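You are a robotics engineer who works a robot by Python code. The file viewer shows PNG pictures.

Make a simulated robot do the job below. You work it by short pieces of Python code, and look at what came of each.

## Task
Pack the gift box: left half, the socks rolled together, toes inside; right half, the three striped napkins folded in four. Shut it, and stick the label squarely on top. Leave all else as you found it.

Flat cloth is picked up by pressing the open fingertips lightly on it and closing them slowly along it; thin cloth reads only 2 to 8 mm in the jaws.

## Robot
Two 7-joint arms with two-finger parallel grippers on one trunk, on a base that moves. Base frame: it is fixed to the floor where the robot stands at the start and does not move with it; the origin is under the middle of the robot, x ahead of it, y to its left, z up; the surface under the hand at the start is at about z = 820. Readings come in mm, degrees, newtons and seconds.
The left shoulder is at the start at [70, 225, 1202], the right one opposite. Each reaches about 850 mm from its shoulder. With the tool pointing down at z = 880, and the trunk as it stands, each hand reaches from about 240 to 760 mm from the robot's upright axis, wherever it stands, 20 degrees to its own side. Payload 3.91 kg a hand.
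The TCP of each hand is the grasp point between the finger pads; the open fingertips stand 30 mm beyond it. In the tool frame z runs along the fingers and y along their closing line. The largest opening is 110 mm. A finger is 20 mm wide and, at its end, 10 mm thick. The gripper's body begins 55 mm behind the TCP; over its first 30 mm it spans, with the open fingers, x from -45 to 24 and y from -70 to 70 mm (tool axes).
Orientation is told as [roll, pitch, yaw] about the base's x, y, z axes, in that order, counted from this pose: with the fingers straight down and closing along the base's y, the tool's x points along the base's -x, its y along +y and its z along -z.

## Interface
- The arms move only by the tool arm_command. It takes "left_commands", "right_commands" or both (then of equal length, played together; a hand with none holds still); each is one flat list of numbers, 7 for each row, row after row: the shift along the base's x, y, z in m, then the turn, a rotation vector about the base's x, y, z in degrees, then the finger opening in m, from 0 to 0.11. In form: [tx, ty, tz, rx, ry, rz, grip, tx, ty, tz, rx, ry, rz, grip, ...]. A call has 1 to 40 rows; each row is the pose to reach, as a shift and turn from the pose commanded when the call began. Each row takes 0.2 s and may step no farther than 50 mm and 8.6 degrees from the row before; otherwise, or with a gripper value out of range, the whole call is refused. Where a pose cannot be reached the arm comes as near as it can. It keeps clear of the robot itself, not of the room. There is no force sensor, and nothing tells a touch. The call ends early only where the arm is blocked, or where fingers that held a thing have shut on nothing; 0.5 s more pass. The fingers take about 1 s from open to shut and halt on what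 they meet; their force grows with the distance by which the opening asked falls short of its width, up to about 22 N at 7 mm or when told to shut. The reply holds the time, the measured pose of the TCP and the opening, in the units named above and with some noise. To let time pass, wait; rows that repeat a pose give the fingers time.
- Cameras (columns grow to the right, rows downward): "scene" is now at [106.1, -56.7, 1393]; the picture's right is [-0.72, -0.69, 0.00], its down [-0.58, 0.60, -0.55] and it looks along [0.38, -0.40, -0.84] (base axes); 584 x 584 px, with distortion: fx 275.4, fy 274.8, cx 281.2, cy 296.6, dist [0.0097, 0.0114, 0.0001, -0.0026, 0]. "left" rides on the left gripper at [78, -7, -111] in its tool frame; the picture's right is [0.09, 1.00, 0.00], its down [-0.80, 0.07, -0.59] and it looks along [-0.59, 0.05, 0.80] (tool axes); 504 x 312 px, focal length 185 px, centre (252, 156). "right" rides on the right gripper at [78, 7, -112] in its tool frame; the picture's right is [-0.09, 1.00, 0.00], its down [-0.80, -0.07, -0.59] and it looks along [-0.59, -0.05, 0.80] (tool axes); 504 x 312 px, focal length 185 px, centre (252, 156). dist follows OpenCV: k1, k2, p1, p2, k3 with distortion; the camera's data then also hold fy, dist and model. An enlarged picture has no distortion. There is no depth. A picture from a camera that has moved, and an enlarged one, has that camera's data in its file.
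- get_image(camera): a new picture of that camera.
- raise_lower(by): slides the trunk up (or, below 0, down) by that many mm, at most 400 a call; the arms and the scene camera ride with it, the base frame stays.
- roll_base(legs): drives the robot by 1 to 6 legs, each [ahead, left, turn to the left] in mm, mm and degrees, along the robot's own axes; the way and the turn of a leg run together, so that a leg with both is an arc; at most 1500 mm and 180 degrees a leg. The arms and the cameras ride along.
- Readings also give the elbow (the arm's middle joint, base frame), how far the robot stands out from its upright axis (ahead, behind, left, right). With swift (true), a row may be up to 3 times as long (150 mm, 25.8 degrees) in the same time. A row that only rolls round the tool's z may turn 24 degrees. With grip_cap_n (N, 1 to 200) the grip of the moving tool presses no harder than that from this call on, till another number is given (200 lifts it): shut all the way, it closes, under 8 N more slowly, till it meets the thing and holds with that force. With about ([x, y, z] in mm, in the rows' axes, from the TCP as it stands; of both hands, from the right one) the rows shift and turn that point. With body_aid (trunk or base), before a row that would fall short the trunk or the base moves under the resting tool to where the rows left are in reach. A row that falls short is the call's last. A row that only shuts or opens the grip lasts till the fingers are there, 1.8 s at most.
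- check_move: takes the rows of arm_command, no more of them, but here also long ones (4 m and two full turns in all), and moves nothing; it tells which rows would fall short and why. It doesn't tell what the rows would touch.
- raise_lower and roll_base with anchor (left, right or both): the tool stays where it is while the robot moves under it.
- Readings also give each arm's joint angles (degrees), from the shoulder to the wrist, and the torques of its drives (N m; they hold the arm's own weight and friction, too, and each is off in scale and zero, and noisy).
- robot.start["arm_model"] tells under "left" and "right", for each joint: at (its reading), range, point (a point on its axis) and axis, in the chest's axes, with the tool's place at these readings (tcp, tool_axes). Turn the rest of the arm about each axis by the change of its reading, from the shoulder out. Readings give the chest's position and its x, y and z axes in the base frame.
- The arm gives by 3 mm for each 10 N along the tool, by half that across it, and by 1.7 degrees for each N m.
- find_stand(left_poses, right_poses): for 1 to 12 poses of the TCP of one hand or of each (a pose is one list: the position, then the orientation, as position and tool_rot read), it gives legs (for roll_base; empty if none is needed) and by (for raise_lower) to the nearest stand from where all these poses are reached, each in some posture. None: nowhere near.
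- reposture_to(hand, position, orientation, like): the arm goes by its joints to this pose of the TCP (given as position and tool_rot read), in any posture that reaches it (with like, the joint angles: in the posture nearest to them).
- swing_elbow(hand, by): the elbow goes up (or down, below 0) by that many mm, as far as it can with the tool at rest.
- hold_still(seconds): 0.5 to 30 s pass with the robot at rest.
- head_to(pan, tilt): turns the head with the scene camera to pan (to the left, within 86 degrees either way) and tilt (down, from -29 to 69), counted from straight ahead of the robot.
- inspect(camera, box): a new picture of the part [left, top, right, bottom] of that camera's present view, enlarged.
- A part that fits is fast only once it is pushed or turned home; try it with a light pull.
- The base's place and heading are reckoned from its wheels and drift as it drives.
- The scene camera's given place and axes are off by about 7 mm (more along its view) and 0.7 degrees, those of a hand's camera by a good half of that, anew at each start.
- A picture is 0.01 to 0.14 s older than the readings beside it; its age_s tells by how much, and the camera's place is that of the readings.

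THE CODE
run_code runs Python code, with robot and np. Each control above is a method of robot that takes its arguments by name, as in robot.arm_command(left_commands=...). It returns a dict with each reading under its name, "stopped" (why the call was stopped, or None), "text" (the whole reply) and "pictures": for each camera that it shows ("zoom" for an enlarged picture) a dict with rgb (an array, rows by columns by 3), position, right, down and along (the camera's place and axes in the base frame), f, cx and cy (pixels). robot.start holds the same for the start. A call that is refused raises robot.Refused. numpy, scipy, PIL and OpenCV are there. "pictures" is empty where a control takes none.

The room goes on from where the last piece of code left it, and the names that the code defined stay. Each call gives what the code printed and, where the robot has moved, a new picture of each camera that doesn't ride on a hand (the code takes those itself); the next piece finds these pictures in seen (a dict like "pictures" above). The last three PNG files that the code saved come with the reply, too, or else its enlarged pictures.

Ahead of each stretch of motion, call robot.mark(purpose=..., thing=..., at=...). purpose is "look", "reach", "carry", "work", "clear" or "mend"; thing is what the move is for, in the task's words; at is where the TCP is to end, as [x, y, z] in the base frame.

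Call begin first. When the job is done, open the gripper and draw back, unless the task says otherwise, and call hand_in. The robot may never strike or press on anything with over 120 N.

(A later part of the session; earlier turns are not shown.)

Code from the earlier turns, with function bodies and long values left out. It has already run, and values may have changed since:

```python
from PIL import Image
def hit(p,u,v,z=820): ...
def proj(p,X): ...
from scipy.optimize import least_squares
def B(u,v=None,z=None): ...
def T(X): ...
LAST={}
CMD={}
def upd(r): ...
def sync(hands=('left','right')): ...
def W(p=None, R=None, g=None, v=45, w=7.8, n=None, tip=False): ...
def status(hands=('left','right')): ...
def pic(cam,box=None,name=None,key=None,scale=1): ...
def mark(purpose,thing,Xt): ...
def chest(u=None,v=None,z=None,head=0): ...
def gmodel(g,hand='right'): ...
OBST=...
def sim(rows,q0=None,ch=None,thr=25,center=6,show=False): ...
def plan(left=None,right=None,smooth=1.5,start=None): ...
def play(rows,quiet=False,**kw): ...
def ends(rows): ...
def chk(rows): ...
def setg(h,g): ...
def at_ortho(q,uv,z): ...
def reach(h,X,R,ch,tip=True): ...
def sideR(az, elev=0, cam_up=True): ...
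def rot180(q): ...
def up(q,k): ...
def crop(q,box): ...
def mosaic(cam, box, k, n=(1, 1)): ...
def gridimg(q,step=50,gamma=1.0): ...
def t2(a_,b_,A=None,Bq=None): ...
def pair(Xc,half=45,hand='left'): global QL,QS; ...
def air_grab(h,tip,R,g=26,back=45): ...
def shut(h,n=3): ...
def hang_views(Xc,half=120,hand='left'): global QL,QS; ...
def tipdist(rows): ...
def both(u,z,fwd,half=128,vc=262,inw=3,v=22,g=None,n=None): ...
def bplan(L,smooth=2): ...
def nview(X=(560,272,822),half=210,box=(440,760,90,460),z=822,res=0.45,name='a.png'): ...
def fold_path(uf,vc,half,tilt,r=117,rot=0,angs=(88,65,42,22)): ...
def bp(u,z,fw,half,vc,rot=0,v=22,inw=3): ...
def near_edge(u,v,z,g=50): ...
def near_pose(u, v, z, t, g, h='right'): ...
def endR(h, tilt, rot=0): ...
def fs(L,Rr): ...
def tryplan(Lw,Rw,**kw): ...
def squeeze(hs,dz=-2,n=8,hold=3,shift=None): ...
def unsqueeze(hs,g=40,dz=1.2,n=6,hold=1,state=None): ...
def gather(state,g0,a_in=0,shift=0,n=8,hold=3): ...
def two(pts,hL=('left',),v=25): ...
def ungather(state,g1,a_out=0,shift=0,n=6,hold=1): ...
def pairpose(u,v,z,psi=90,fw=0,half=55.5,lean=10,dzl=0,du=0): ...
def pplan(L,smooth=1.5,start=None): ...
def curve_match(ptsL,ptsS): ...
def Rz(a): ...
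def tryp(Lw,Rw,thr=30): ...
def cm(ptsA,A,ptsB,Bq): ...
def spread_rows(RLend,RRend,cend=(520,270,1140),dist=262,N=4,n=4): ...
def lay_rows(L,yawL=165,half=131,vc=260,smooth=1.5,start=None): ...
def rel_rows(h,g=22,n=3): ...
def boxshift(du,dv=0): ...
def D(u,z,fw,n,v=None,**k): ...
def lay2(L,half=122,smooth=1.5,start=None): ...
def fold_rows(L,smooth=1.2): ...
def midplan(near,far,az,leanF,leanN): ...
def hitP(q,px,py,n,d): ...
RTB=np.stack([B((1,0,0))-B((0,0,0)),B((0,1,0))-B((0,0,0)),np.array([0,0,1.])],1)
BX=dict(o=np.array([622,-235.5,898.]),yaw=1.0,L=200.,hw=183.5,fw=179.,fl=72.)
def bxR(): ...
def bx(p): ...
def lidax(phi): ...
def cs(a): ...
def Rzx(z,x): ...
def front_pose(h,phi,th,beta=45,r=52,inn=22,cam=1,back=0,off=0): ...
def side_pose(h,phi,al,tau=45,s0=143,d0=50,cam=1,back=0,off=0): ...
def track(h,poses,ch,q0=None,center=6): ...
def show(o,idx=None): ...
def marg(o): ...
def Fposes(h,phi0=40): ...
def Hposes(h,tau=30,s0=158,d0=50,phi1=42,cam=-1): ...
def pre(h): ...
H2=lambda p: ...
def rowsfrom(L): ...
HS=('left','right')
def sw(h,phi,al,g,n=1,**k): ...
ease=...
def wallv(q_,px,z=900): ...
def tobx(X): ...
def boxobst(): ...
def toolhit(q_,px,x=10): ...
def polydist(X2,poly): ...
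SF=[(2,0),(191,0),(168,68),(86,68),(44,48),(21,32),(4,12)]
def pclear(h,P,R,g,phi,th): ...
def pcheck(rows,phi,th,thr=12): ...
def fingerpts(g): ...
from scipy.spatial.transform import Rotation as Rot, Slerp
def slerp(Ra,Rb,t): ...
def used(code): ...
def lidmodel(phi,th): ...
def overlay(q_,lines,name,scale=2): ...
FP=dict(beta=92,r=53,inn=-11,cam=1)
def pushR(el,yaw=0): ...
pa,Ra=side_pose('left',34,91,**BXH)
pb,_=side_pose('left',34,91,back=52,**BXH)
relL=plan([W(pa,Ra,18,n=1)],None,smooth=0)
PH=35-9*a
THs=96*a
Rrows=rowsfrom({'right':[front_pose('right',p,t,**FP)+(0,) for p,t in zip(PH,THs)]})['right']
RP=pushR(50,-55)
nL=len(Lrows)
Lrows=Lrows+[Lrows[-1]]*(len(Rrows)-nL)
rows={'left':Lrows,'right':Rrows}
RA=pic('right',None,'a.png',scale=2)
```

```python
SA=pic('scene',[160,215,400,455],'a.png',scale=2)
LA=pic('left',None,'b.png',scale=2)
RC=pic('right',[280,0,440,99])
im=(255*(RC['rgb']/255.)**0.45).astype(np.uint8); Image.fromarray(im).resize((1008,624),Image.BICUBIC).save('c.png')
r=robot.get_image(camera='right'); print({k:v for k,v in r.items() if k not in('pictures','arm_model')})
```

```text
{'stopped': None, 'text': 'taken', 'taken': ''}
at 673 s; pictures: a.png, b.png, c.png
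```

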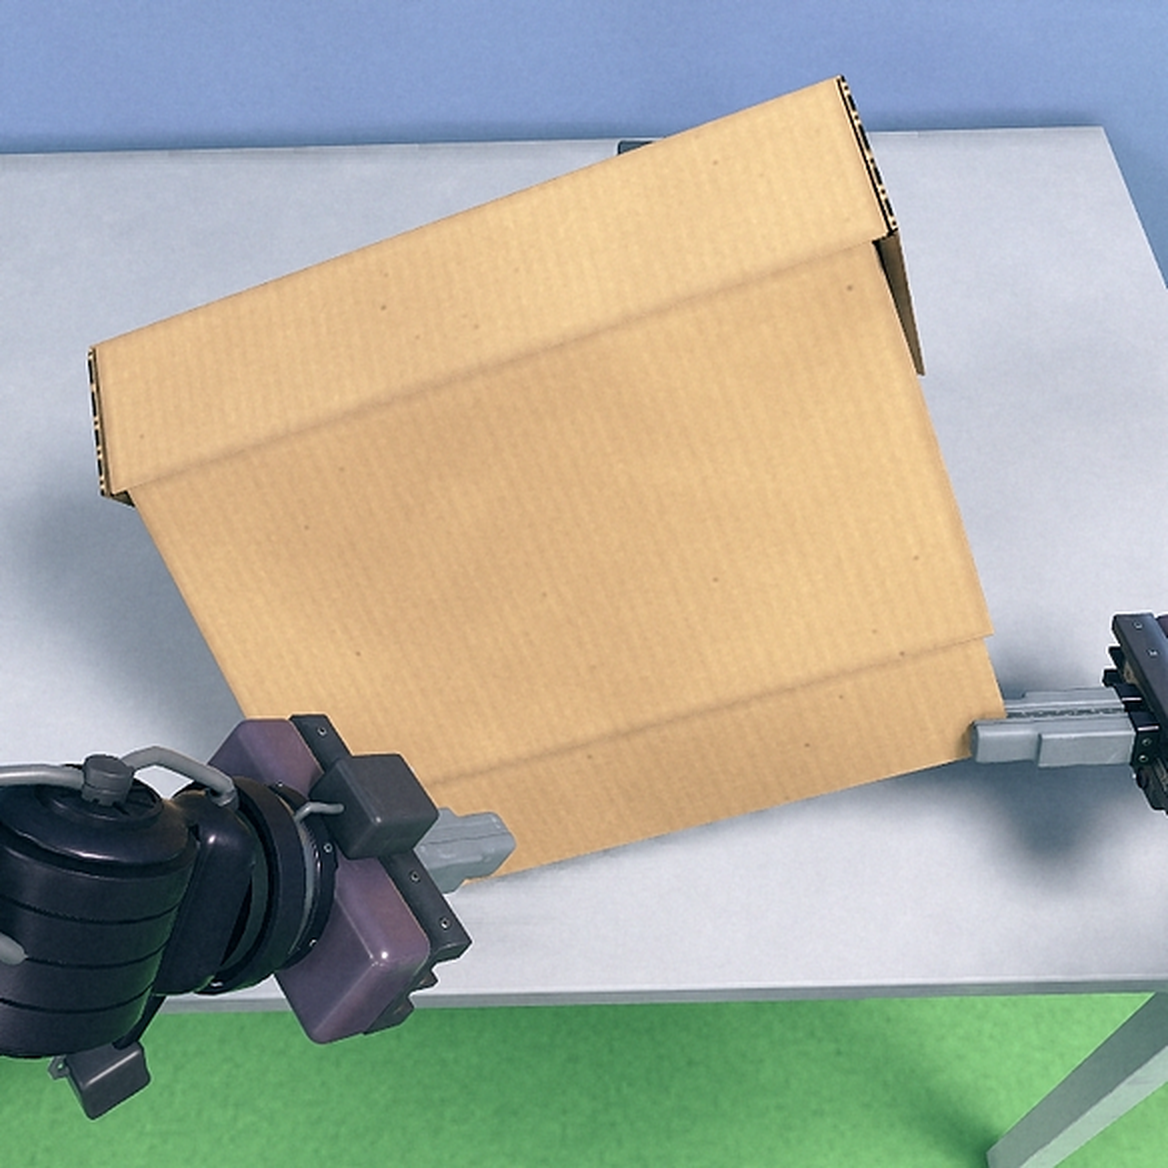

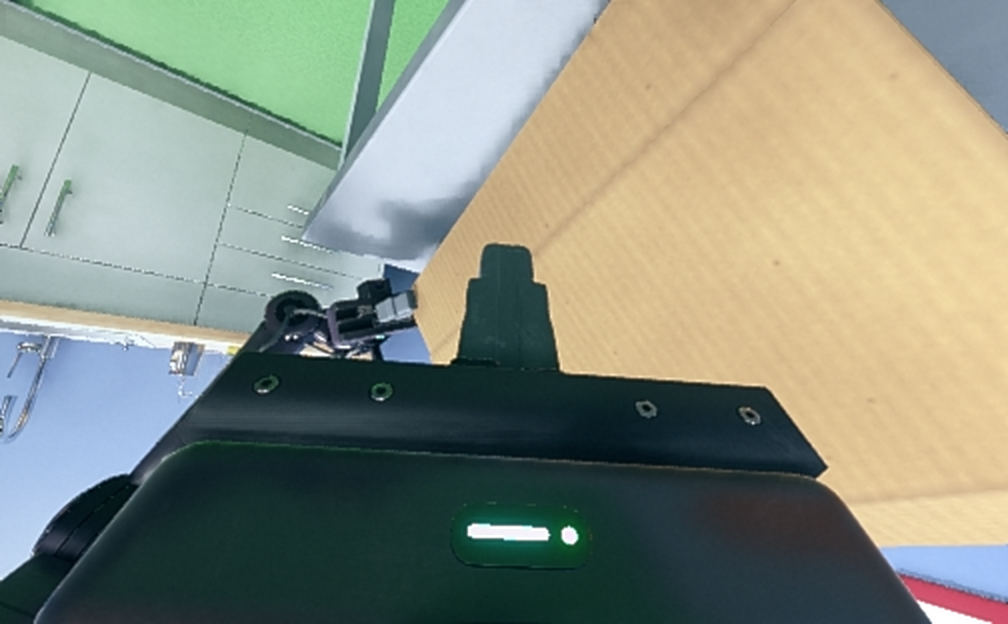

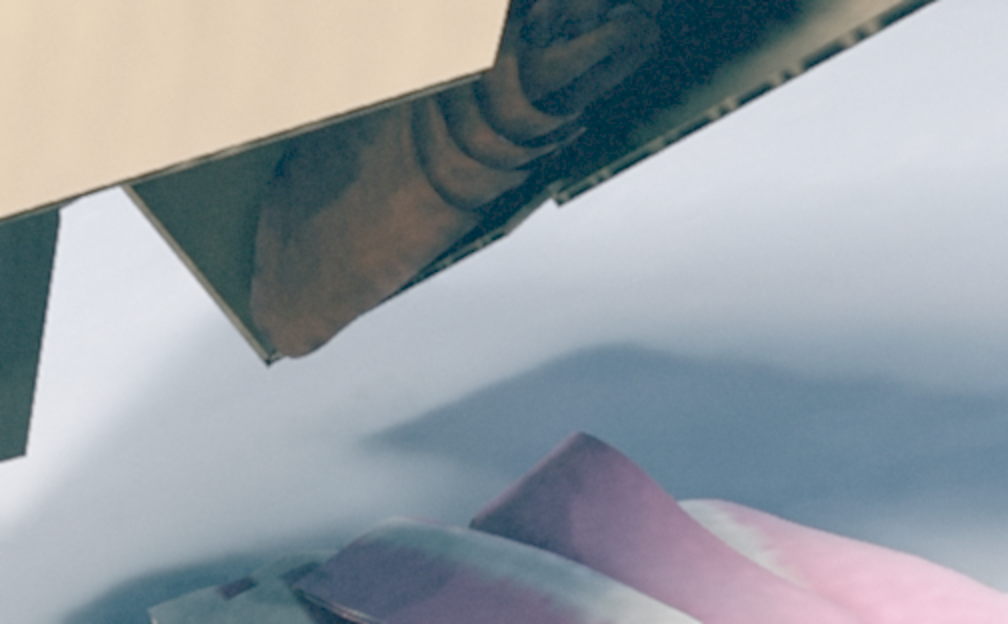

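```python
def boxpts_(x):
    # x: rotvec(3, deg), t(3), phi, th ; box frame origin at hinge centre
    Rb=Rot.from_rotvec(np.radians(x[:3])).as_matrix();t=x[3:6];phi,th=x[6:8]
    s,n=lidax(phi);c,si=cs(th);f=c*s+si*n;e=np.array([0,1.,0]);L=BX['L']
    P=dict(hR=-183*e,hL=183*e,cR=L*s-183*e,cL=L*s+183*e,tR=L*s+70*f-160*e,tL=L*s+70*f+160*e,
           bbR=np.array([1.5,-192,-80]),bbL=np.array([1.5,192,-80]),btR=np.array([1.5,-193,-1.5]),btL=np.array([1.5,193,-1.5]),
           ftR=np.array([-201,-193,-1.5]),ftL=np.array([-201,193,-1.5]),fbR=np.array([-201,-193,-80]),fbL=np.array([-201,193,-80]),
           sR=168*s+68*n-183.5*e,sL=168*s+68*n+183.5*e,notch=np.array([-201,0,-5.]))
    return {k:Rb@v+t for k,v in P.items()}
def pj(q_,Xt): return np.array(proj(q_,B(Xt))).ravel()[:2]
OBS=[(SA,'hR',(874,241)),(SA,'hL',(127,491)),(SA,'cR',(992,634)),(SA,'bbR',(838,75)),(SA,'bbL',(95,346)),(SA,'btR',(893,232)),(SA,'btL',(104,496)),(SA,'ftR',(923,375)),(RA,'cR',(481,111)),(RA,'sR',(718,22)),(RA,'sL',(568,143)),(RA,'ftL',(646,114))]
LINES=[(SA,'cR','cL',(430,782)),(SA,'tR','tL',(470,881)),(SA,'tR','tL',(970,757)),(LA,'cR','cL',(780,14)),(LA,'cR','cL',(560,232)),(LA,'tR','tL',(600,5)),(LA,'tR','tL',(450,232)),(LA,'hR','hL',(950,499)),(LA,'bbR','bbL',(950,545)),(LA,'hL','cL',(950,72))]
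def resid(x):
    P=boxpts_(x);r=[]
    for q_,k,px in OBS:
        d=np.linalg.norm(B(P[k])-q_['position']); r+=list((pj(q_,P[k])-H2(px))*d/q_['f'])
    for q_,a,b,px in LINES:
        A_,B_=B(P[a])-q_['position'],B(P[b])-q_['position'];nn=np.cross(A_,B_);nn/=np.linalg.norm(nn)
        dd=q_['along']+q_['right']*(H2(px)[0]-q_['cx'])/q_['f']+q_['down']*(H2(px)[1]-q_['cy'])/q_['f'];dd/=np.linalg.norm(dd)
        r.append(nn@dd*np.linalg.norm(A_+B_)/2)
    return np.array(r)
sol=least_squares(resid,np.array([-10,-100,0,500,-200,1100,35,5.]),loss='soft_l1')
print(sol.x.round(1),np.abs(sol.fun).round(1))
for k,v in boxpts_(sol.x).items(): print(k,v.round())
print(Rot.from_rotvec(np.radians(sol.x[:3])).as_matrix().round(3))
for nm,px in [('blue near',(615,316)),('blue far',(603,215)),('cream',(690,322)),('pink near',(850,306)),('pink end',(990,265)),('pink far',(790,160)),('cream far',(620,190))]:
    print(nm,T(hit(RA,*H2(px),828)).round())
```

```text
[  -6.2 -108.6   22.7  528.1 -164.6 1095.2   51.     7.7] [0.1 0.4 1.6 0.4 1.7 0.5 0.9 0.4 2.2 0.7 1.3 1.8 0.3 1.7 0.7 0.5 0.2 0.6
 0.1 0.5 1.3 2.4 0.6 1.9 2.  1.5 0.1 0.5 1.4 2.2 0.4 0.2 2.5 2.8]
hR [ 549. -336. 1155.]
hL [ 507.    7. 1036.]
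cR [ 451. -404.  995.]
cL [408. -60. 877.]
tR [ 422. -406.  928.]
tL [ 385. -105.  824.]
bbR [ 624. -327. 1183.]
bbL [ 579.   34. 1059.]
btR [ 551. -345. 1160.]
btL [ 507.   17. 1035.]
ftR [ 624. -399.  978.]
ftL [579. -36. 853.]
fbR [ 696. -381. 1002.]
fbL [652. -19. 877.]
sR [ 525. -398.  986.]
sL [482. -54. 867.]
notch [ 604. -217.  917.]
[[-0.36 -0.12 -0.93]
 [ 0.27  0.94 -0.22]
 [ 0.9  -0.32 -0.3 ]]
blue near [ 466. -333.  828.]
blue far [ 488. -184.  828.]
cream [ 508. -360.  828.]
pink near [ 580. -384.  828.]
pink end [ 639. -383.  828.]
pink far [ 638. -220.  828.]
cream far [ 514. -146.  828.]
at 673 s; pictures: none, as the robot has not moved
```

```python
XB=sol.x.copy()
Rb0=Rot.from_rotvec(np.radians(XB[:3])).as_matrix(); tb0=XB[3:6].copy()
def clampL(Rb,tb,x=-122,ov=24,yw=17,back=0):
    c,s=cs(yw); z=np.array([-s,-c,0]); xx=np.array([c,-s,0])
    tip=np.array([x,193,-41.])+z*ov/c; p=tip-z*(30+back)
    return Rb@p+tb, RTB@Rb@np.stack([xx,np.cross(z,xx),z],1)
pR0=T(CMD['right'][0]); RR0=CMD['right'][1].copy()
relR=(Rb0.T@(pR0-tb0), Rb0.T@RTB.T@RR0)
def rightof(Rb,tb): return Rb@relR[0]+tb, RTB@Rb@relR[1]
print('right TCP in box',relR[0].round(1),relR[1].round(2))
com=np.array([-95,0,-10.])
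def boxpath(n,Rend,tend,lift=45):
    out=[];c0=Rb0@com+tb0;c1=Rend@com+tend
    for a in np.linspace(0,1,n+1):
        Rb=slerp(Rb0,Rend,a);c=c0+(c1-c0)*a+np.array([0,0,lift*np.sin(np.pi*a)**0.7]); out.append((Rb,c-Rb@com))
    return out
bp_=boxpath(18,np.eye(3),np.array([622,-215,901+75.]))
for Rb,tb in bp_[::3]:
    P=boxpts_(np.r_[np.degrees(Rot.from_matrix(Rb).as_rotvec()),tb,51,8]); k=min(P,key=lambda k:P[k][2]); print(k,P[k].round(),'L',clampL(Rb,tb)[0].round(),'R',rightof(Rb,tb)[0].round())
for bu,bv,cz in [(0,-236,1220),(0,-236,1150),(60,-190,1280),(60,-190,1220),(100,-180,1250)]:
    ch=chest(bu,bv,cz); print('---',bu,bv,cz)
    q0=np.array([60,67,-100,100,-10,60,-130.])
    o=track('left',[clampL(Rb0,tb0,back=70)]+[clampL(*b) for b in bp_],ch,q0);print('L',*marg(o));show(o,[0,1,10,19])
    o=track('right',[rightof(*b) for b in bp_],ch);print('R',*marg(o));show(o,[0,9,18])
```

```text
right TCP in box [-175.4 -186.3  197.5] [[ 0.73 -0.64  0.25]
 [-0.31  0.02  0.95]
 [-0.61 -0.77 -0.18]]
tL [ 385. -105.  824.] L [586.  -2. 936.] R [ 429. -429.  938.]
ftL [532. -37. 880.] L [567.  -6. 956.] R [ 390. -422. 1004.]
fbL [563. -29. 880.] L [548.  -9. 966.] R [ 367. -415. 1063.]
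fbL [518. -30. 883.] L [531. -11. 970.] R [ 362. -408. 1116.]
fbL [477. -28. 890.] L [518. -13. 968.] R [ 376. -403. 1156.]
fbL [444. -26. 897.] L [508. -15. 959.] R [ 405. -400. 1179.]
bbR [ 624. -407.  896.] L [501. -17. 935.] R [ 447. -401. 1174.]
--- 0 -236 1220
L [96 69 40 51 51 19 49] 0.0 10.0
   0 [  49   54  -79   53   17   82 -123] e 0.0 el [ 218  222 1096] wr [530 252 923]
   1 [  53   51  -85   59   20   72 -122] e 0.0 el [ 234  212 1099] wr [545 183 927]
   10 [ 70  60 -97  74 -11  75 -91] e 0.0 el [ 226  241 1161] wr [536 178 990]
   19 [  73   46 -107   57  -31   96  -63] e 0.0 el [ 279  195 1149] wr [557 164 935]
R [88 44 11 10 43 50 84] 0.0 20.0
   0 [  82   64 -136   90   41   65  -82] e 0.0 el [ 211 -722 1188] wr [ 435 -619  945]
   9 [ 68 102 -89 131   2  52 -35] e 0.0 el [  32 -757 1237] wr [ 334 -596 1123]
   18 [ 74  90 -73 123 -14  42  30] e 0.0 el [  88 -759 1222] wr [ 400 -582 1208]
--- 0 -236 1150
L [90 76 43 63 42 22 53] 0.0 10.0
   0 [  55   62  -81   66   17   77 -118] e 0.0 el [ 201  248 1064] wr [530 252 923]
   1 [  60   59  -87   71   17   67 -119] e 0.0 el [ 220  238 1066] wr [545 183 927]
   10 [ 76  65 -92  81 -19  73 -89] e 0.0 el [ 210  255 1113] wr [536 178 990]
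   19 [  80   53 -104   67  -41   93  -64] e 0.0 el [ 264  218 1110] wr [557 164 935]
R [76 42 15  9 64 49 83] 0.0 14.0
   0 [  94   74 -132  101   20   66  -89] e 0.0 el [ 167 -743 1145] wr [ 435 -619  945]
   9 [ 81 105 -87 134   0  52 -22] e 0.0 el [  12 -754 1161] wr [ 334 -596 1123]
   18 [ 87  89 -73 122 -19  44  39] e 0.0 el [  94 -758 1156] wr [ 400 -582 1208]
--- 60 -190 1280
L [107  71  47  60  45  30  45] 0.0 10.0
   0 [  41   56  -83   64   25   74 -127] e 0.0 el [ 252  275 1142] wr [530 252 923]
   1 [  46   52  -91   68   26   64 -127] e 0.0 el [ 275  262 1142] wr [545 183 927]
   10 [ 60  62 -95  84  -9  66 -97] e 0.0 el [ 266  293 1198] wr [536 178 990]
   19 [  62   48 -100   66  -39   85  -75] e 0.0 el [ 319  246 1174] wr [557 164 935]
R [95 32 10  9 32 44 73] 0.0 24.0
   0 [  70   66 -137   84   52   70  -83] e 0.0 el [ 253 -680 1222] wr [ 435 -619  945]
   9 [ 57 111 -95 131   4  62 -50] e 0.0 el [  56 -700 1327] wr [ 334 -596 1123]
   18 [ 64 105 -79 129  -5  50  20] e 0.0 el [  78 -707 1311] wr [ 400 -582 1208]
--- 60 -190 1220
L [106  78  53  52  40  34  45] 0.0 9.0
   0 [  47   65  -85   76   23   69 -125] e 0.0 el [ 238  300 1121] wr [530 252 923]
   1 [  53   60  -92   80   21   60 -127] e 0.0 el [ 263  287 1118] wr [545 183 927]
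   10 [ 63  68 -90  92 -14  63 -94] e 0.0 el [ 247  307 1159] wr [536 178 990]
   19 [ 64  55 -93  77 -44  81 -71] e 0.0 el [ 299  271 1136] wr [557 164 935]
R [86 27 14  6 67 43 66] 0.0 16.0
   0 [  84   79 -133   99   17   72 -103] e 0.0 el [ 199 -705 1200] wr [ 435 -619  945]
   9 [ 70 118 -94 136  -1  63 -40] e 0.0 el [  14 -687 1262] wr [ 334 -596 1123]
   18 [ 78 107 -79 130 -11  51  29] e 0.0 el [  64 -705 1239] wr [ 400 -582 1208]
--- 100 -180 1250
L [108  77  51  47  42  39  41] 0.0 9.0
   0 [  42   66  -89   80   27   67 -128] e 0.0 el [ 264  314 1148] wr [530 252 923]
   1 [  49   62  -95   84   25   58 -131] e 0.0 el [ 290  302 1143] wr [545 183 927]
   10 [ 57  70 -90  97 -12  60 -98] e 0.0 el [ 271  323 1184] wr [536 178 990]
   19 [ 57  57 -90  82 -42  76 -73] e 0.0 el [ 319  289 1152] wr [557 164 935]
R [92 19 14  3 72 41 57] 0.0 15.0
   0 [  78   81 -133   99   12   74 -113] e 0.0 el [ 226 -697 1226] wr [ 435 -619  945]
   9 [ 62 123 -97 137  -2  68 -51] e 0.0 el [  38 -665 1317] wr [ 334 -596 1123]
   18 [ 73 116 -83 135  -8  54  22] e 0.0 el [  63 -681 1286] wr [ 400 -582 1208]
at 673 s; pictures: none, as the robot has not moved
```

```python
mark('mend','gift box (tipped): reach its left wall',clampL(Rb0,tb0)[0])
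cm0={h:CMD[h] for h in HS}
r=robot.raise_lower(by=-170,anchor='both'); upd(r); print(r['stopped'], r['chest position'])
status()
sync(); setg('right',0); setg('left',0)
RA=pic('right',None,'a.png',scale=2)
SA=pic('scene',None,'b.png',scale=2)
```

```text
None [-61.9, -226.3, 1278.2]
left T [ 347.2 -156.4 1000.4] tip [ 358.6 -172.1  977.5] err [-0.8 -0.4  1.4] aerr 0.3 open 0.0 q [ 61  69 -82 143 -42 -28  89] elb [ 175  266 1220]
right T [ 429.  -429.   938.8] tip [ 428.1 -399.1  937.6] err [-0.3  0.3  0.5] aerr 0.8 open 2.2 q [  73   53 -143   76   68   60  -67] elb [ 254 -687 1208]
at 675 s; pictures: scene, a.png, b.png
```

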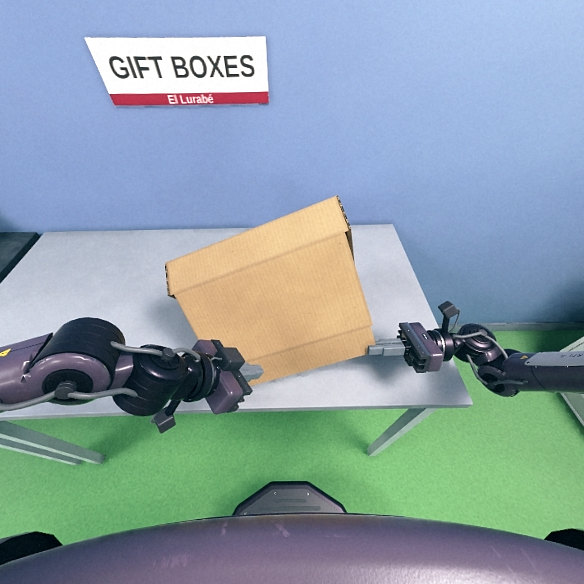

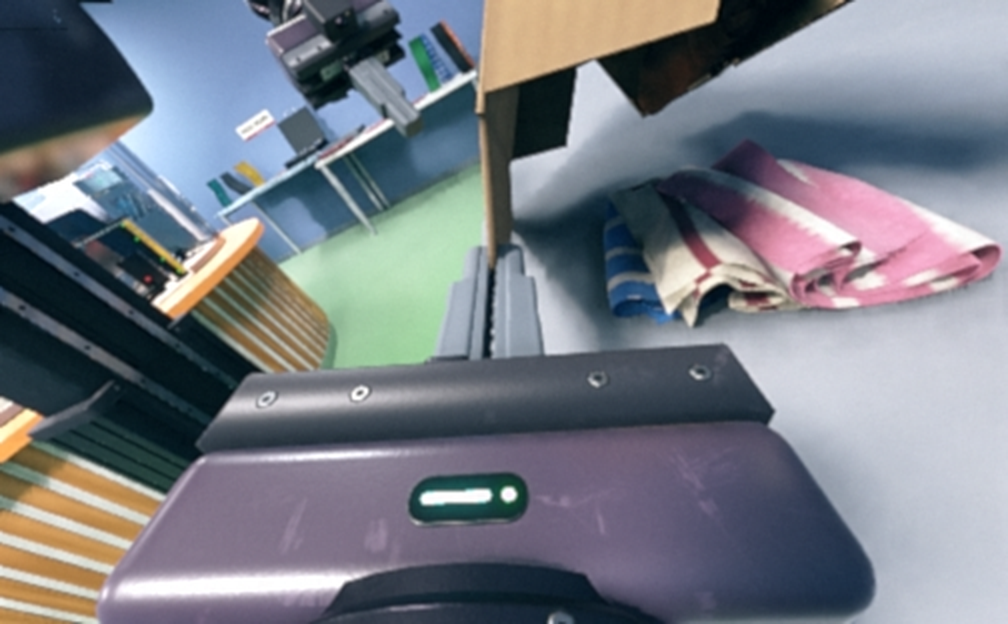

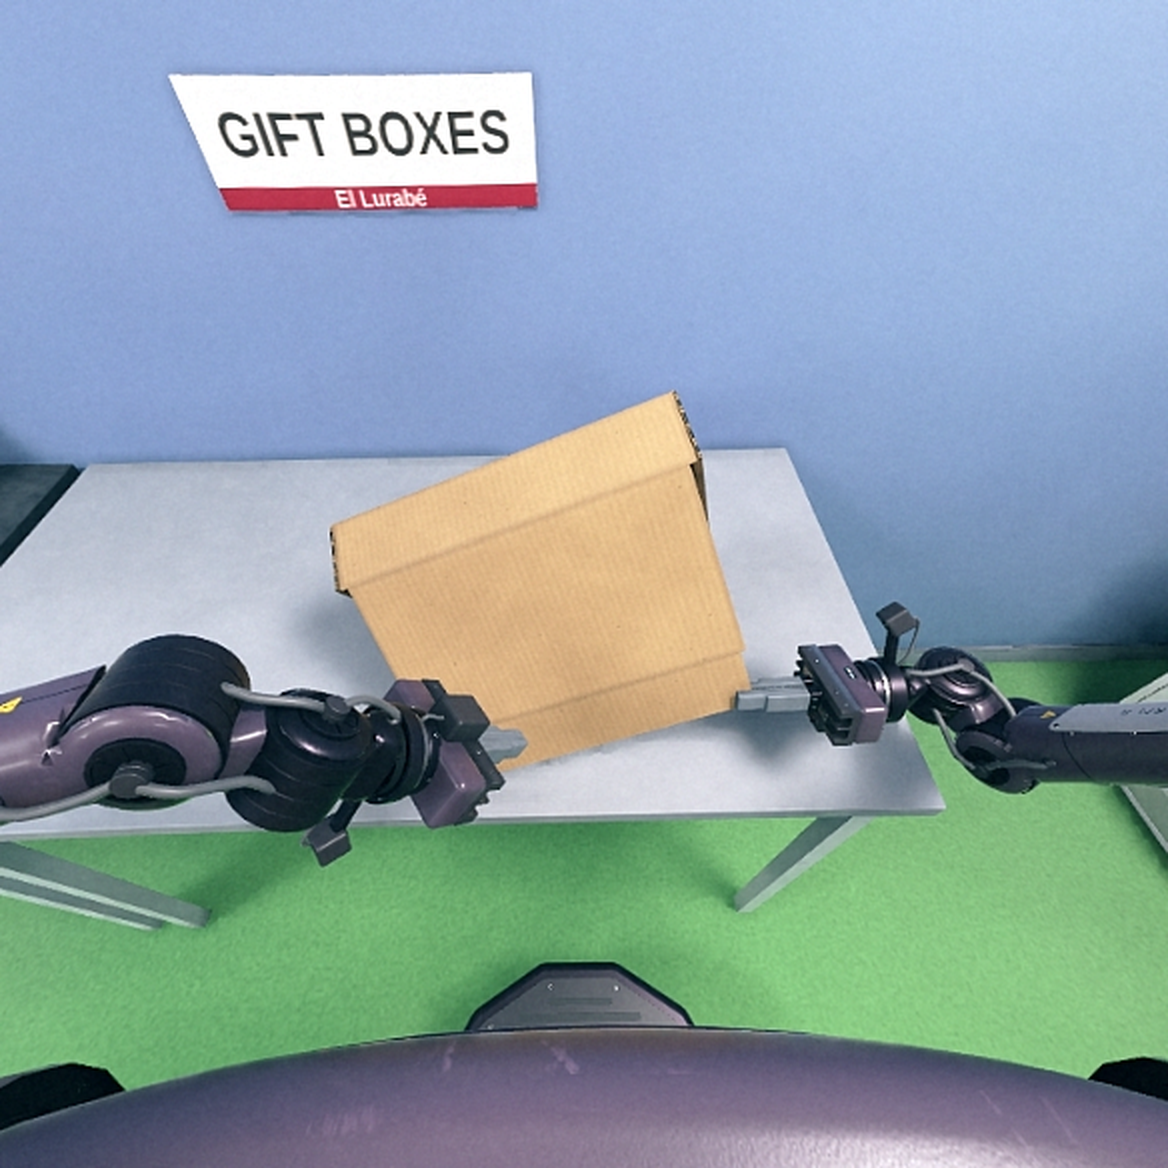

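```python
def RzxT(z,x):
    z=np.array(z,float);z/=np.linalg.norm(z);x=np.array(x,float);x=x-z*(x@z);x/=np.linalg.norm(x)
    return RTB@np.stack([x,np.cross(z,x),z],1)
def bclear(h,P,R,g,Rb,tb,phi,th,al=90):
    s,n=lidax(phi);c,si=cs(th);f=c*s+si*n;m=-si*s+c*n;res={}
    gm=dict(gmodel(g,h));gm['finger']=fingerpts(g)
    for part,X in gm.items():
        Xt=((P+X@R.T)-B((0,0,0)))@RTB; Xb=(Xt-tb)@Rb
        def pan(a,b,c_,poly): return (np.hypot(polydist(np.c_[a,b],poly),c_)-1.5).min()
        def bd(lo,hi):
            d=np.maximum(np.array(lo)-Xb,Xb-np.array(hi)); return np.where(d.max(1)>0,np.linalg.norm(np.maximum(d,0),axis=1),d.max(1)).min()
        res[part,'table']=Xt[:,2].min()-820 if (Xt[:,0]>335).any() else 999
        res[part,'lid']=pan(Xb@s,Xb[:,1],Xb@n,[(0,-183),(BX['L'],-183),(BX['L'],183),(0,183)])
        Y=Xb-BX['L']*s
        res[part,'front']=pan(Y@f,Y[:,1],Y@m,[(0,-178),(60,-178),(72,-166),(72,166),(60,178),(0,178)])
        for nm,sg in(('sideL',1),('sideR',-1)):
            a=al if np.isscalar(al) else al[0 if sg>0 else 1]
            o=np.array([0,sg,0.]);ca,sa=cs(a);d=ca*o+sa*n;mm=-sa*o+ca*n;Z=Xb-183*o
            res[part,nm]=pan(Z@s,Z@d,Z@mm,SF)
        res[part,'wL']=bd((-201,184,-80),(2,194,-1.5));res[part,'wR']=bd((-201,-194,-80),(2,-184,-1.5))
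        res[part,'wF']=bd((-201.5,-194,-80),(-198,194,-1.5));res[part,'wB']=bd((-1.5,-194,-80),(2,194,0));res[part,'floor']=bd((-201,-194,-81),(2,194,-77.5))
    return res
def bcheck(rows,Rb,tb,phi,th,thr=15,al=90):
    for h,rr in rows.items():
        for i,(P,R,g) in enumerate(rr):
            r_={k:round(v) for k,v in bclear(h,P,R,g,Rb,tb,phi,th,al).items() if v<thr}
            if r_: print(h,i,r_)
pP,RPre=clampL(Rb0,tb0,back=58,yw=22)
Lw=[W(np.array([350,-40,1020.]),RzxT((0.1,-0.7,-0.7),(-0.1,0.7,-0.7)),20),
    W(np.array([450,90,1000.]),RzxT((0.05,-0.9,-0.42),(1,0,0)),70),
    W(pP+np.array([-10,25,14]),slerp(RzxT((0.05,-0.9,-0.42),(1,0,0)),RPre,0.8),108),W(pP,RPre,108,n=3)]
rows=plan(Lw,None)
bcheck(rows,Rb0,tb0,51,8,30)
OBs=OBST.copy()
for k in('wallL','wallR','wallF','wallB'):OBST.pop(k)
o=sim(rows,thr=50);print(chk(rows))
```

```text
left 30 {('finger', 'wL'): 30}
left 31 {('finger', 'wL'): 29, ('finger', 'floor'): 29}
left rows 32 ikerr 0.0 qmin [  19   49  -83   49  -68  -25 -137] qmax [ 52  94 -38 142   8  78  81] 
   near {}
True
at 675 s; pictures: scene
```

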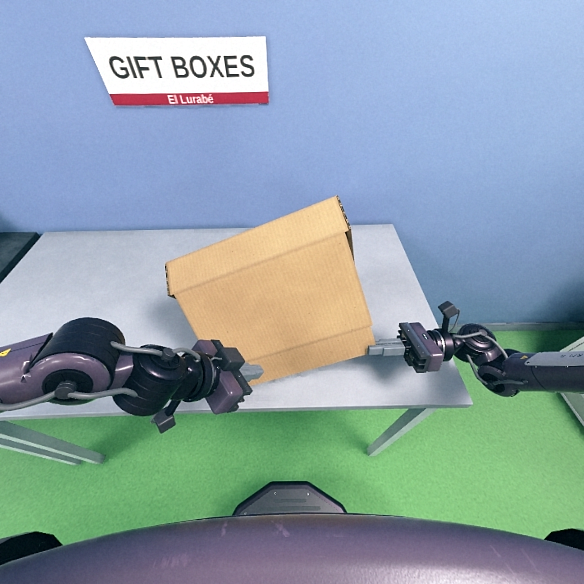

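```python
play(rows)
def boxlines(Rb,tb,phi,th):
    s,n=lidax(phi);c,si=cs(th);f=c*s+si*n;e=np.array([0,1.,0]);L=BX['L']
    lines=[[ -183*e, L*s-183*e, L*s+183*e, 183*e,-183*e],
           [L*s-178*e,L*s+58*f-178*e,L*s+72*f-164*e,L*s+72*f+164*e,L*s+58*f+178*e,L*s+178*e]]
    for sg in(1,-1):
        lines.append([a*s+b*n+sg*183.5*e for a,b in SF])
        lines.append([np.array(x,float) for x in [(1.5,sg*193,-1.5),(-201.5,sg*193,-1.5),(-201.5,sg*193,-80),(1.5,sg*193,-80),(1.5,sg*193,-1.5)]])
    for x,z in((-201.5,-1.5),(-201.5,-80),(1.5,-80)): lines.append([np.array([x,-193,z]),np.array([x,193,z])])
    return [[B(Rb@p+tb) for p in l] for l in lines]
LA=pic('left',None); overlay(LA,boxlines(Rb0,tb0,51,8),'a.png')
SA=pic('scene',[60,180,400,420]); overlay(SA,boxlines(Rb0,tb0,51,8),'b.png')
```

```text
t 681.3 rows 32
left T [572.8  53.9 936.9] tip [580.   24.9 935.8] err [ 0.6  0.4 -1.2] aerr 0.1 open 107.9 q [  50   50  -82   50    5   78 -138] elb [ 224  211 1146]
at 681 s; pictures: scene, a.png, b.png
```

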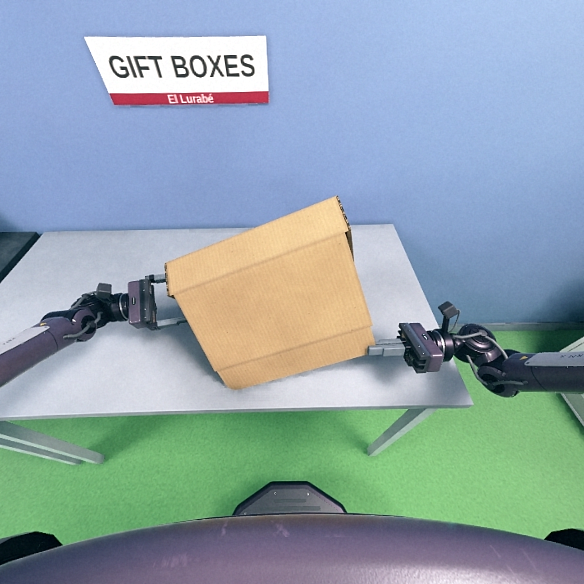

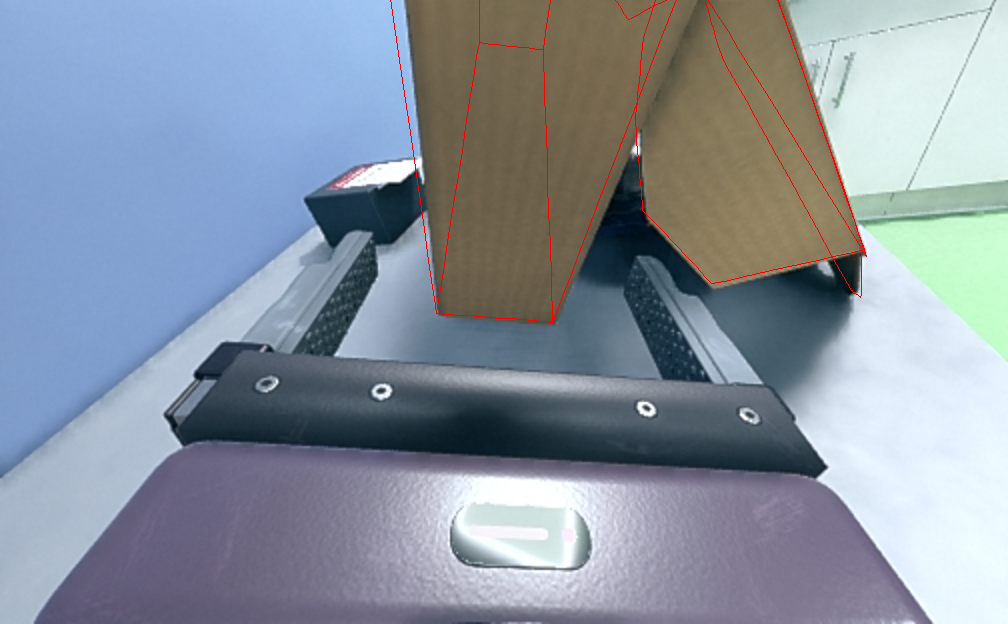

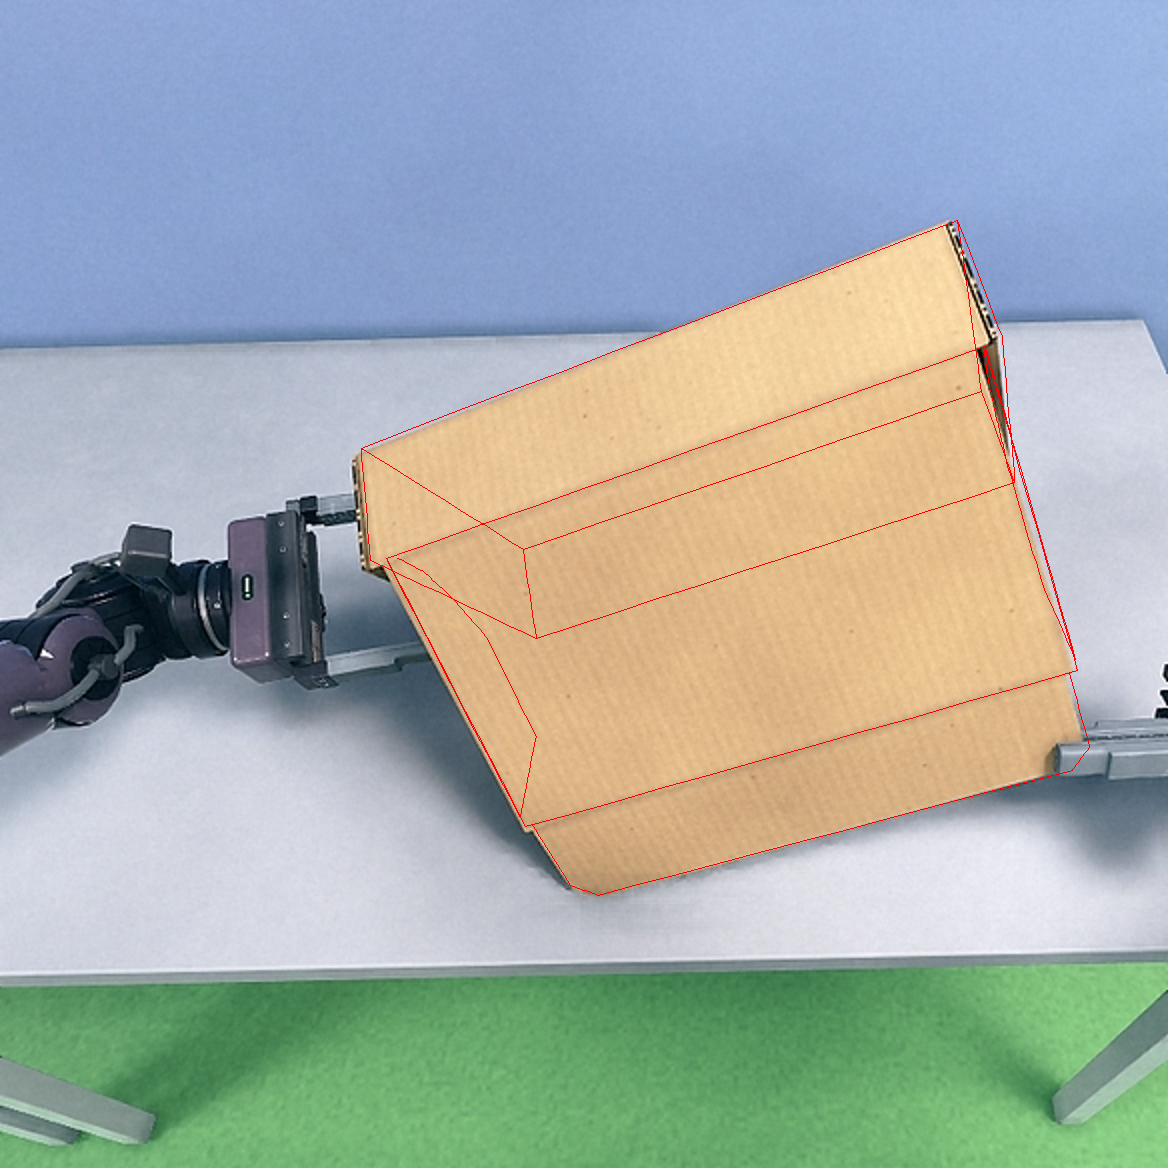

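```python
RA=pic('right',None)
OBS=[(SA,'hR',(977,350)),(SA,'hL',(385,568)),(SA,'cR',(1072,672)),(SA,'cL',(526,832)),(SA,'bbR',(950,222)),(SA,'bbL',(355,456)),(SA,'btR',(995,341)),(SA,'btL',(364,570)),
     (RA,'cR',(481,111)),(RA,'sR',(714,22)),(RA,'sL',(566,145)),(RA,'ftL',(644,115)),(LA,'fbL',(439,314)),(LA,'ftL',(553,323)),(LA,'sL',(715,288)),(LA,'cL',(864,255))]
LINES=[(SA,'tR','tL',(700,868)),(SA,'tR','tL',(1000,785)),(LA,'fbL','bbL',(405,0)),(LA,'ftL','btL',(697,0)),(LA,'hL','cL',(787,0))]
sol=least_squares(resid,XB,loss='soft_l1');print(sol.x.round(1),XB.round(1),np.abs(sol.fun).round(1))
XB=sol.x.copy();Rb0=Rot.from_rotvec(np.radians(XB[:3])).as_matrix(); tb0=XB[3:6].copy()
# where the wall edges lie in the left tool frame, from the left camera alone
Pl,Rl=CMD['left'][:2]
nw=Rb0[:,1]
for nm,px in [('bottom edge',(425,190)),('rim edge',(600,215)),('bottom edge',(418,120)),('rim edge',(637,130)),('flap corner',(646,215))]:
    X=hitP(LA,*H2(px),nw,nw@(Rb0@np.array([0,193 if nm!='flap corner' else 184,0])+tb0)); print(nm,'tool',(Rl.T@(B(X)-Pl)).round(1),'box',(Rb0.T@(X-tb0)).round(1))
pC,RC_=clampL(Rb0,tb0,x=-126,ov=26,yw=22)
rows=plan([W(pC,RC_,100,n=4)],None,smooth=0.8)
bcheck(rows,Rb0,tb0,XB[6],XB[7],14);print(chk(rows))
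```

```text
[  -6.2 -109.6   23.4  523.  -161.6 1094.9   50.9    8.2] [  -6.2 -108.6   22.7  528.1 -164.6 1095.2   51.     7.7] [1.  0.1 2.7 0.5 1.7 0.1 0.7 0.5 0.4 0.2 0.3 0.7 0.8 0.8 0.5 0.4 0.3 1.8
 0.1 0.9 4.4 3.9 2.7 3.  0.9 0.1 1.5 0.2 0.1 0.9 3.5 4.6 0.5 0.5 0.2 0.5
 2.5]
bottom edge tool [ 23.1 -35.2  49.2] box [-98.2 193.  -79.7]
rim edge tool [18.  41.5 51.8] box [-102.5  193.    -2.9]
bottom edge tool [ 51.6 -34.5  37.5] box [-67.4 193.  -79.6]
rim edge tool [55.5 42.3 36.4] box [-61.9 193.   -2.9]
flap corner tool [16.  66.4 62.5] box [-107.9  184.    22.2]
left 1 {('finger', 'sideL'): 13, ('finger', 'wL'): 12}
left 2 {('finger', 'sideL'): 10, ('finger', 'wL'): 9, ('finger', 'floor'): 11}
left 3 {('finger', 'sideL'): 10, ('finger', 'wL'): 10, ('finger', 'floor'): 10}
left 4 {('finger', 'sideL'): 9, ('finger', 'wL'): 10, ('finger', 'floor'): 10}
True
at 681 s; pictures: scene
```

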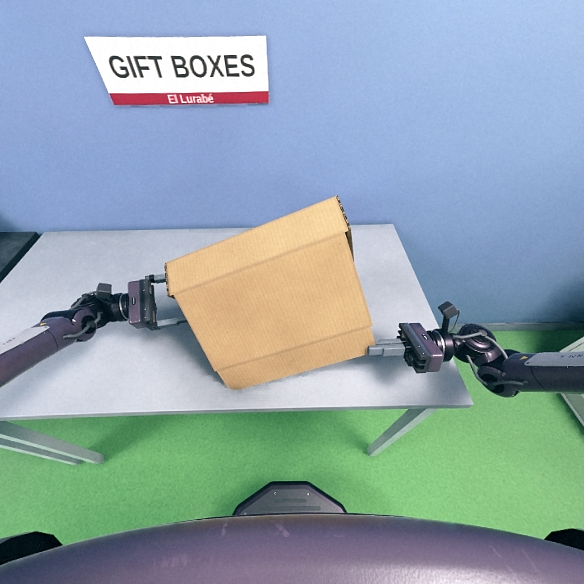

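```python
play(rows)
LA=pic('left',None); overlay(LA,boxlines(Rb0,tb0,XB[6],XB[7]),'a.png')
play({'left':[(B(pC),RC_,g) for g in(90,82,66,66,66)]},grip_cap_n=22)
LB=pic('left',None); overlay(LB,boxlines(Rb0,tb0,XB[6],XB[7]),'b.png')
RA=pic('right',None,'c.png',scale=2)
```

```text
t 682.8 rows 5
left T [585.   -3.7 931.6] tip [592.4 -32.8 930.9] err [ 0.5 -0.4 -0.5] aerr 0.5 open 100.1 q [  50   46  -83   53    6   72 -138] elb [ 235  198 1138]
t 684.4 rows 5
left T [584.8  -2.6 931.3] tip [592.2 -31.6 930.6] err [ 0.3  0.8 -0.8] aerr 0.3 open 80.6 q [  50   46  -83   53    6   72 -138] elb [ 235  198 1137]
at 684 s; pictures: scene, a.png, b.png, c.png
```

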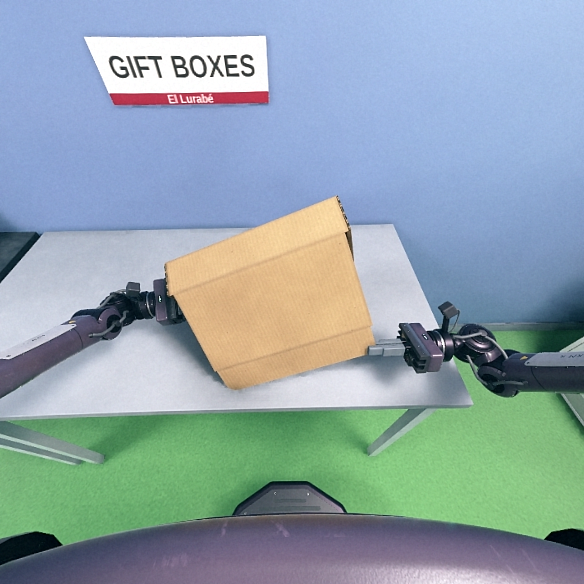

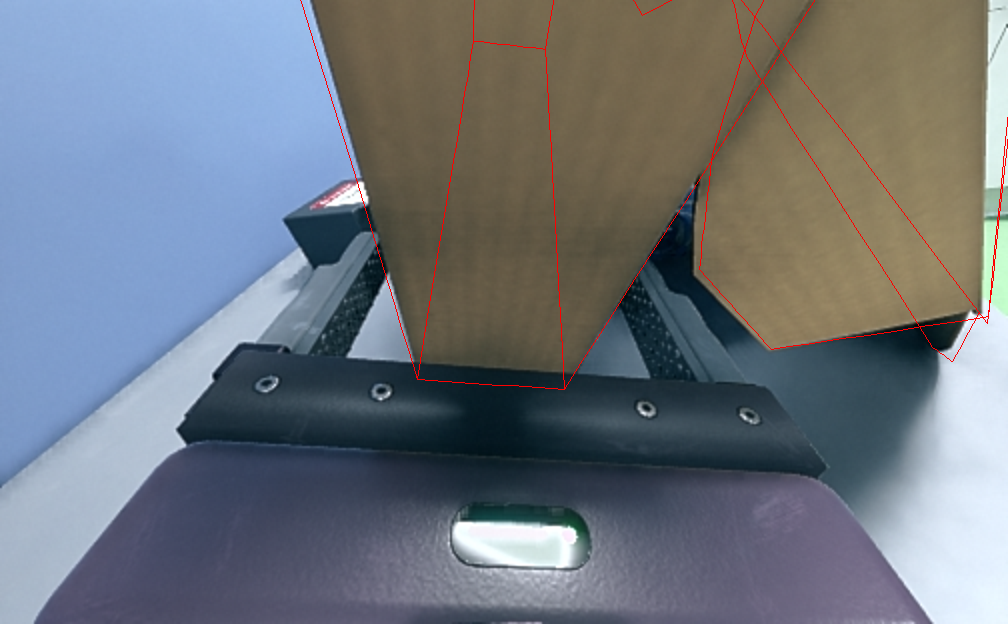

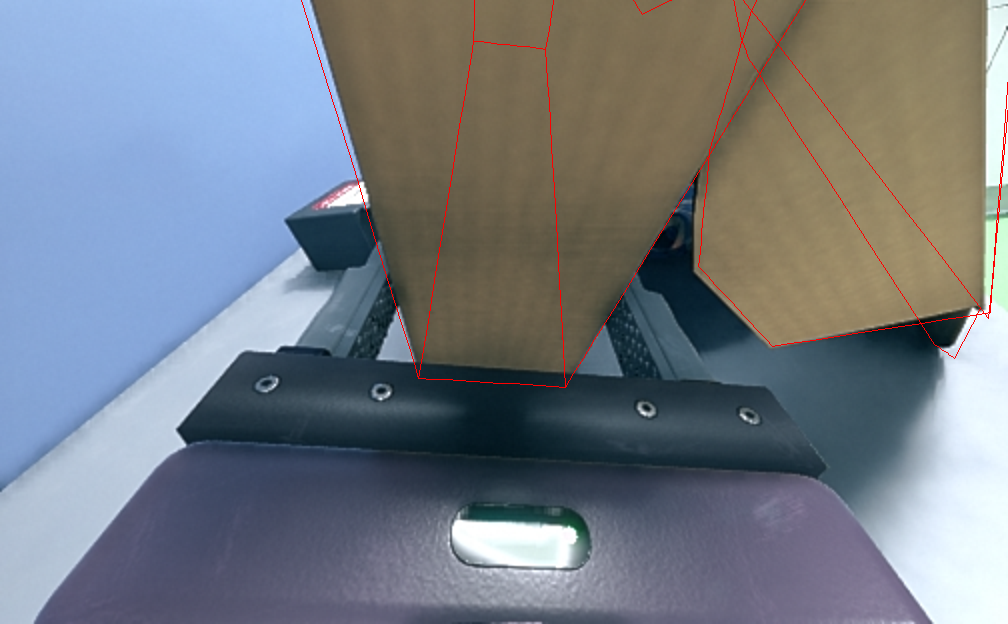

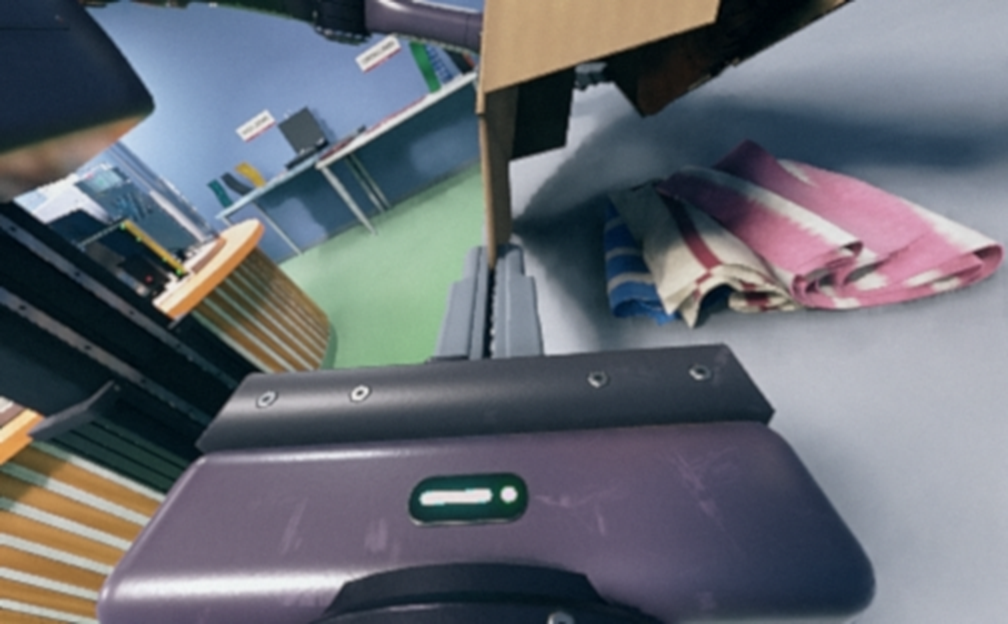

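```python
setg('left',66)
def relof(h,Rb,tb): return (Rb.T@(T(CMD[h][0])-tb), Rb.T@RTB.T@CMD[h][1])
REL={h:relof(h,Rb0,tb0) for h in HS}
def handof(h,Rb,tb): return Rb@REL[h][0]+tb, RTB@Rb@REL[h][1]
def boxpath(As,Rend,tend,lift=45):
    out=[];c0=Rb0@com+tb0;c1=Rend@com+tend
    for a in As:
        Rb=slerp(Rb0,Rend,a);c=c0+(c1-c0)*a+np.array([0,0,lift*np.sin(np.pi*a)**0.7]); out.append((Rb,c-Rb@com))
    return out
TEND=np.array([622,-222,901+72.])
bp_=boxpath(np.clip(ease(26),0,1),np.eye(3),TEND)
rows=rowsfrom({h:[handof(h,*b)+({'left':66,'right':0}[h],) for b in bp_] for h in HS})
for Rb,tb in bp_[:8]+bp_[8::3]:
    P=boxpts_(np.r_[np.degrees(Rot.from_matrix(Rb).as_rotvec()),tb,51,8]); ks=sorted(P,key=lambda k:P[k][2])[:2]; print([(k,P[k].round().tolist()) for k in ks])
o=sim(rows,thr=40);print(chk(rows))
```

```text
[('tL', [376.0, -104.0, 834.0]), ('ftL', [571.0, -35.0, 859.0])]
[('tL', [368.0, -103.0, 847.0]), ('ftL', [564.0, -35.0, 863.0])]
[('tL', [358.0, -101.0, 861.0]), ('ftL', [556.0, -36.0, 866.0])]
[('ftL', [547.0, -36.0, 871.0]), ('tL', [349.0, -99.0, 877.0])]
[('ftL', [537.0, -37.0, 875.0]), ('fbL', [614.0, -23.0, 880.0])]
[('fbL', [604.0, -25.0, 880.0]), ('ftL', [527.0, -37.0, 880.0])]
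[('fbL', [593.0, -26.0, 879.0]), ('ftL', [516.0, -37.0, 885.0])]
[('fbL', [581.0, -28.0, 879.0]), ('ftL', [505.0, -37.0, 891.0])]
[('fbL', [569.0, -29.0, 879.0]), ('ftL', [493.0, -37.0, 898.0])]
[('fbL', [530.0, -32.0, 880.0]), ('ftL', [462.0, -36.0, 919.0])]
[('fbL', [492.0, -33.0, 885.0]), ('fbR', [543.0, -413.0, 923.0])]
[('fbL', [461.0, -32.0, 890.0]), ('fbR', [497.0, -416.0, 911.0])]
[('fbL', [439.0, -31.0, 895.0]), ('fbR', [460.0, -416.0, 904.0])]
[('fbL', [426.0, -30.0, 897.0]), ('fbR', [433.0, -416.0, 899.0])]
left rows 26 ikerr 0.0 qmin [  51   34 -114   42  -29   69 -134] qmax [ 72  54 -85  66   8 103 -61] 
   near {}
right rows 26 ikerr 0.0 qmin [  65   58 -138   82  -11   43  -85] qmax [ 76 102 -81 131  55  65  23] 
   near {}
True
at 684 s; pictures: scene
```

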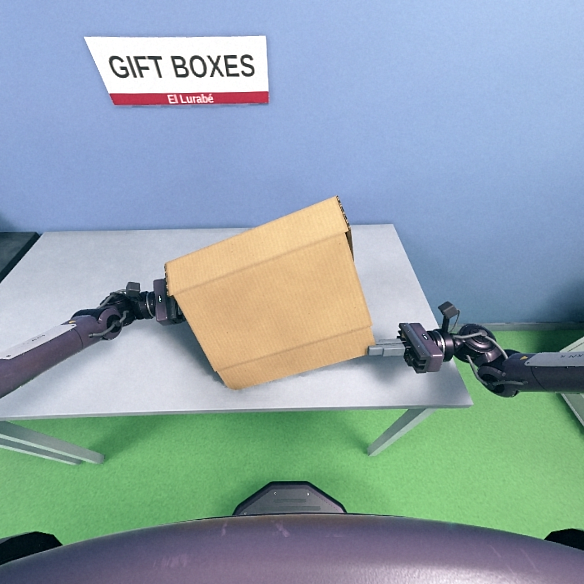

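```python
mark('mend','gift box: turn it back level',handof('left',*bp_[-1])[0])
play(rows)
Rb1,tb1=bp_[-1]
SA=pic('scene',[120,190,460,440]); overlay(SA,boxlines(Rb1,tb1,XB[6],XB[7]),'a.png')
LB=pic('left',None); overlay(LB,boxlines(Rb1,tb1,XB[6],XB[7]),'b.png')
RA=pic('right',None); overlay(RA,boxlines(Rb1,tb1,XB[6],XB[7]),'c.png')
```

```text
t 690.9 rows 26
left T [497.5 -27.5 930.8] tip [486.3 -55.4 930.9] err [ 0.7 -0.3 -1.2] aerr 0.4 open 80.6 q [  69   31 -118   39  -35  107  -76] elb [ 311  135 1173]
right T [ 447.6 -409.1 1171.2] tip [ 455.2 -380.6 1165.5] err [0.3 0.1 0.3] aerr 0.7 open 2.5 q [ 101   92 -110  123  -12   42   22] elb [  85 -759 1271]
at 691 s; pictures: scene, a.png, b.png, c.png
```

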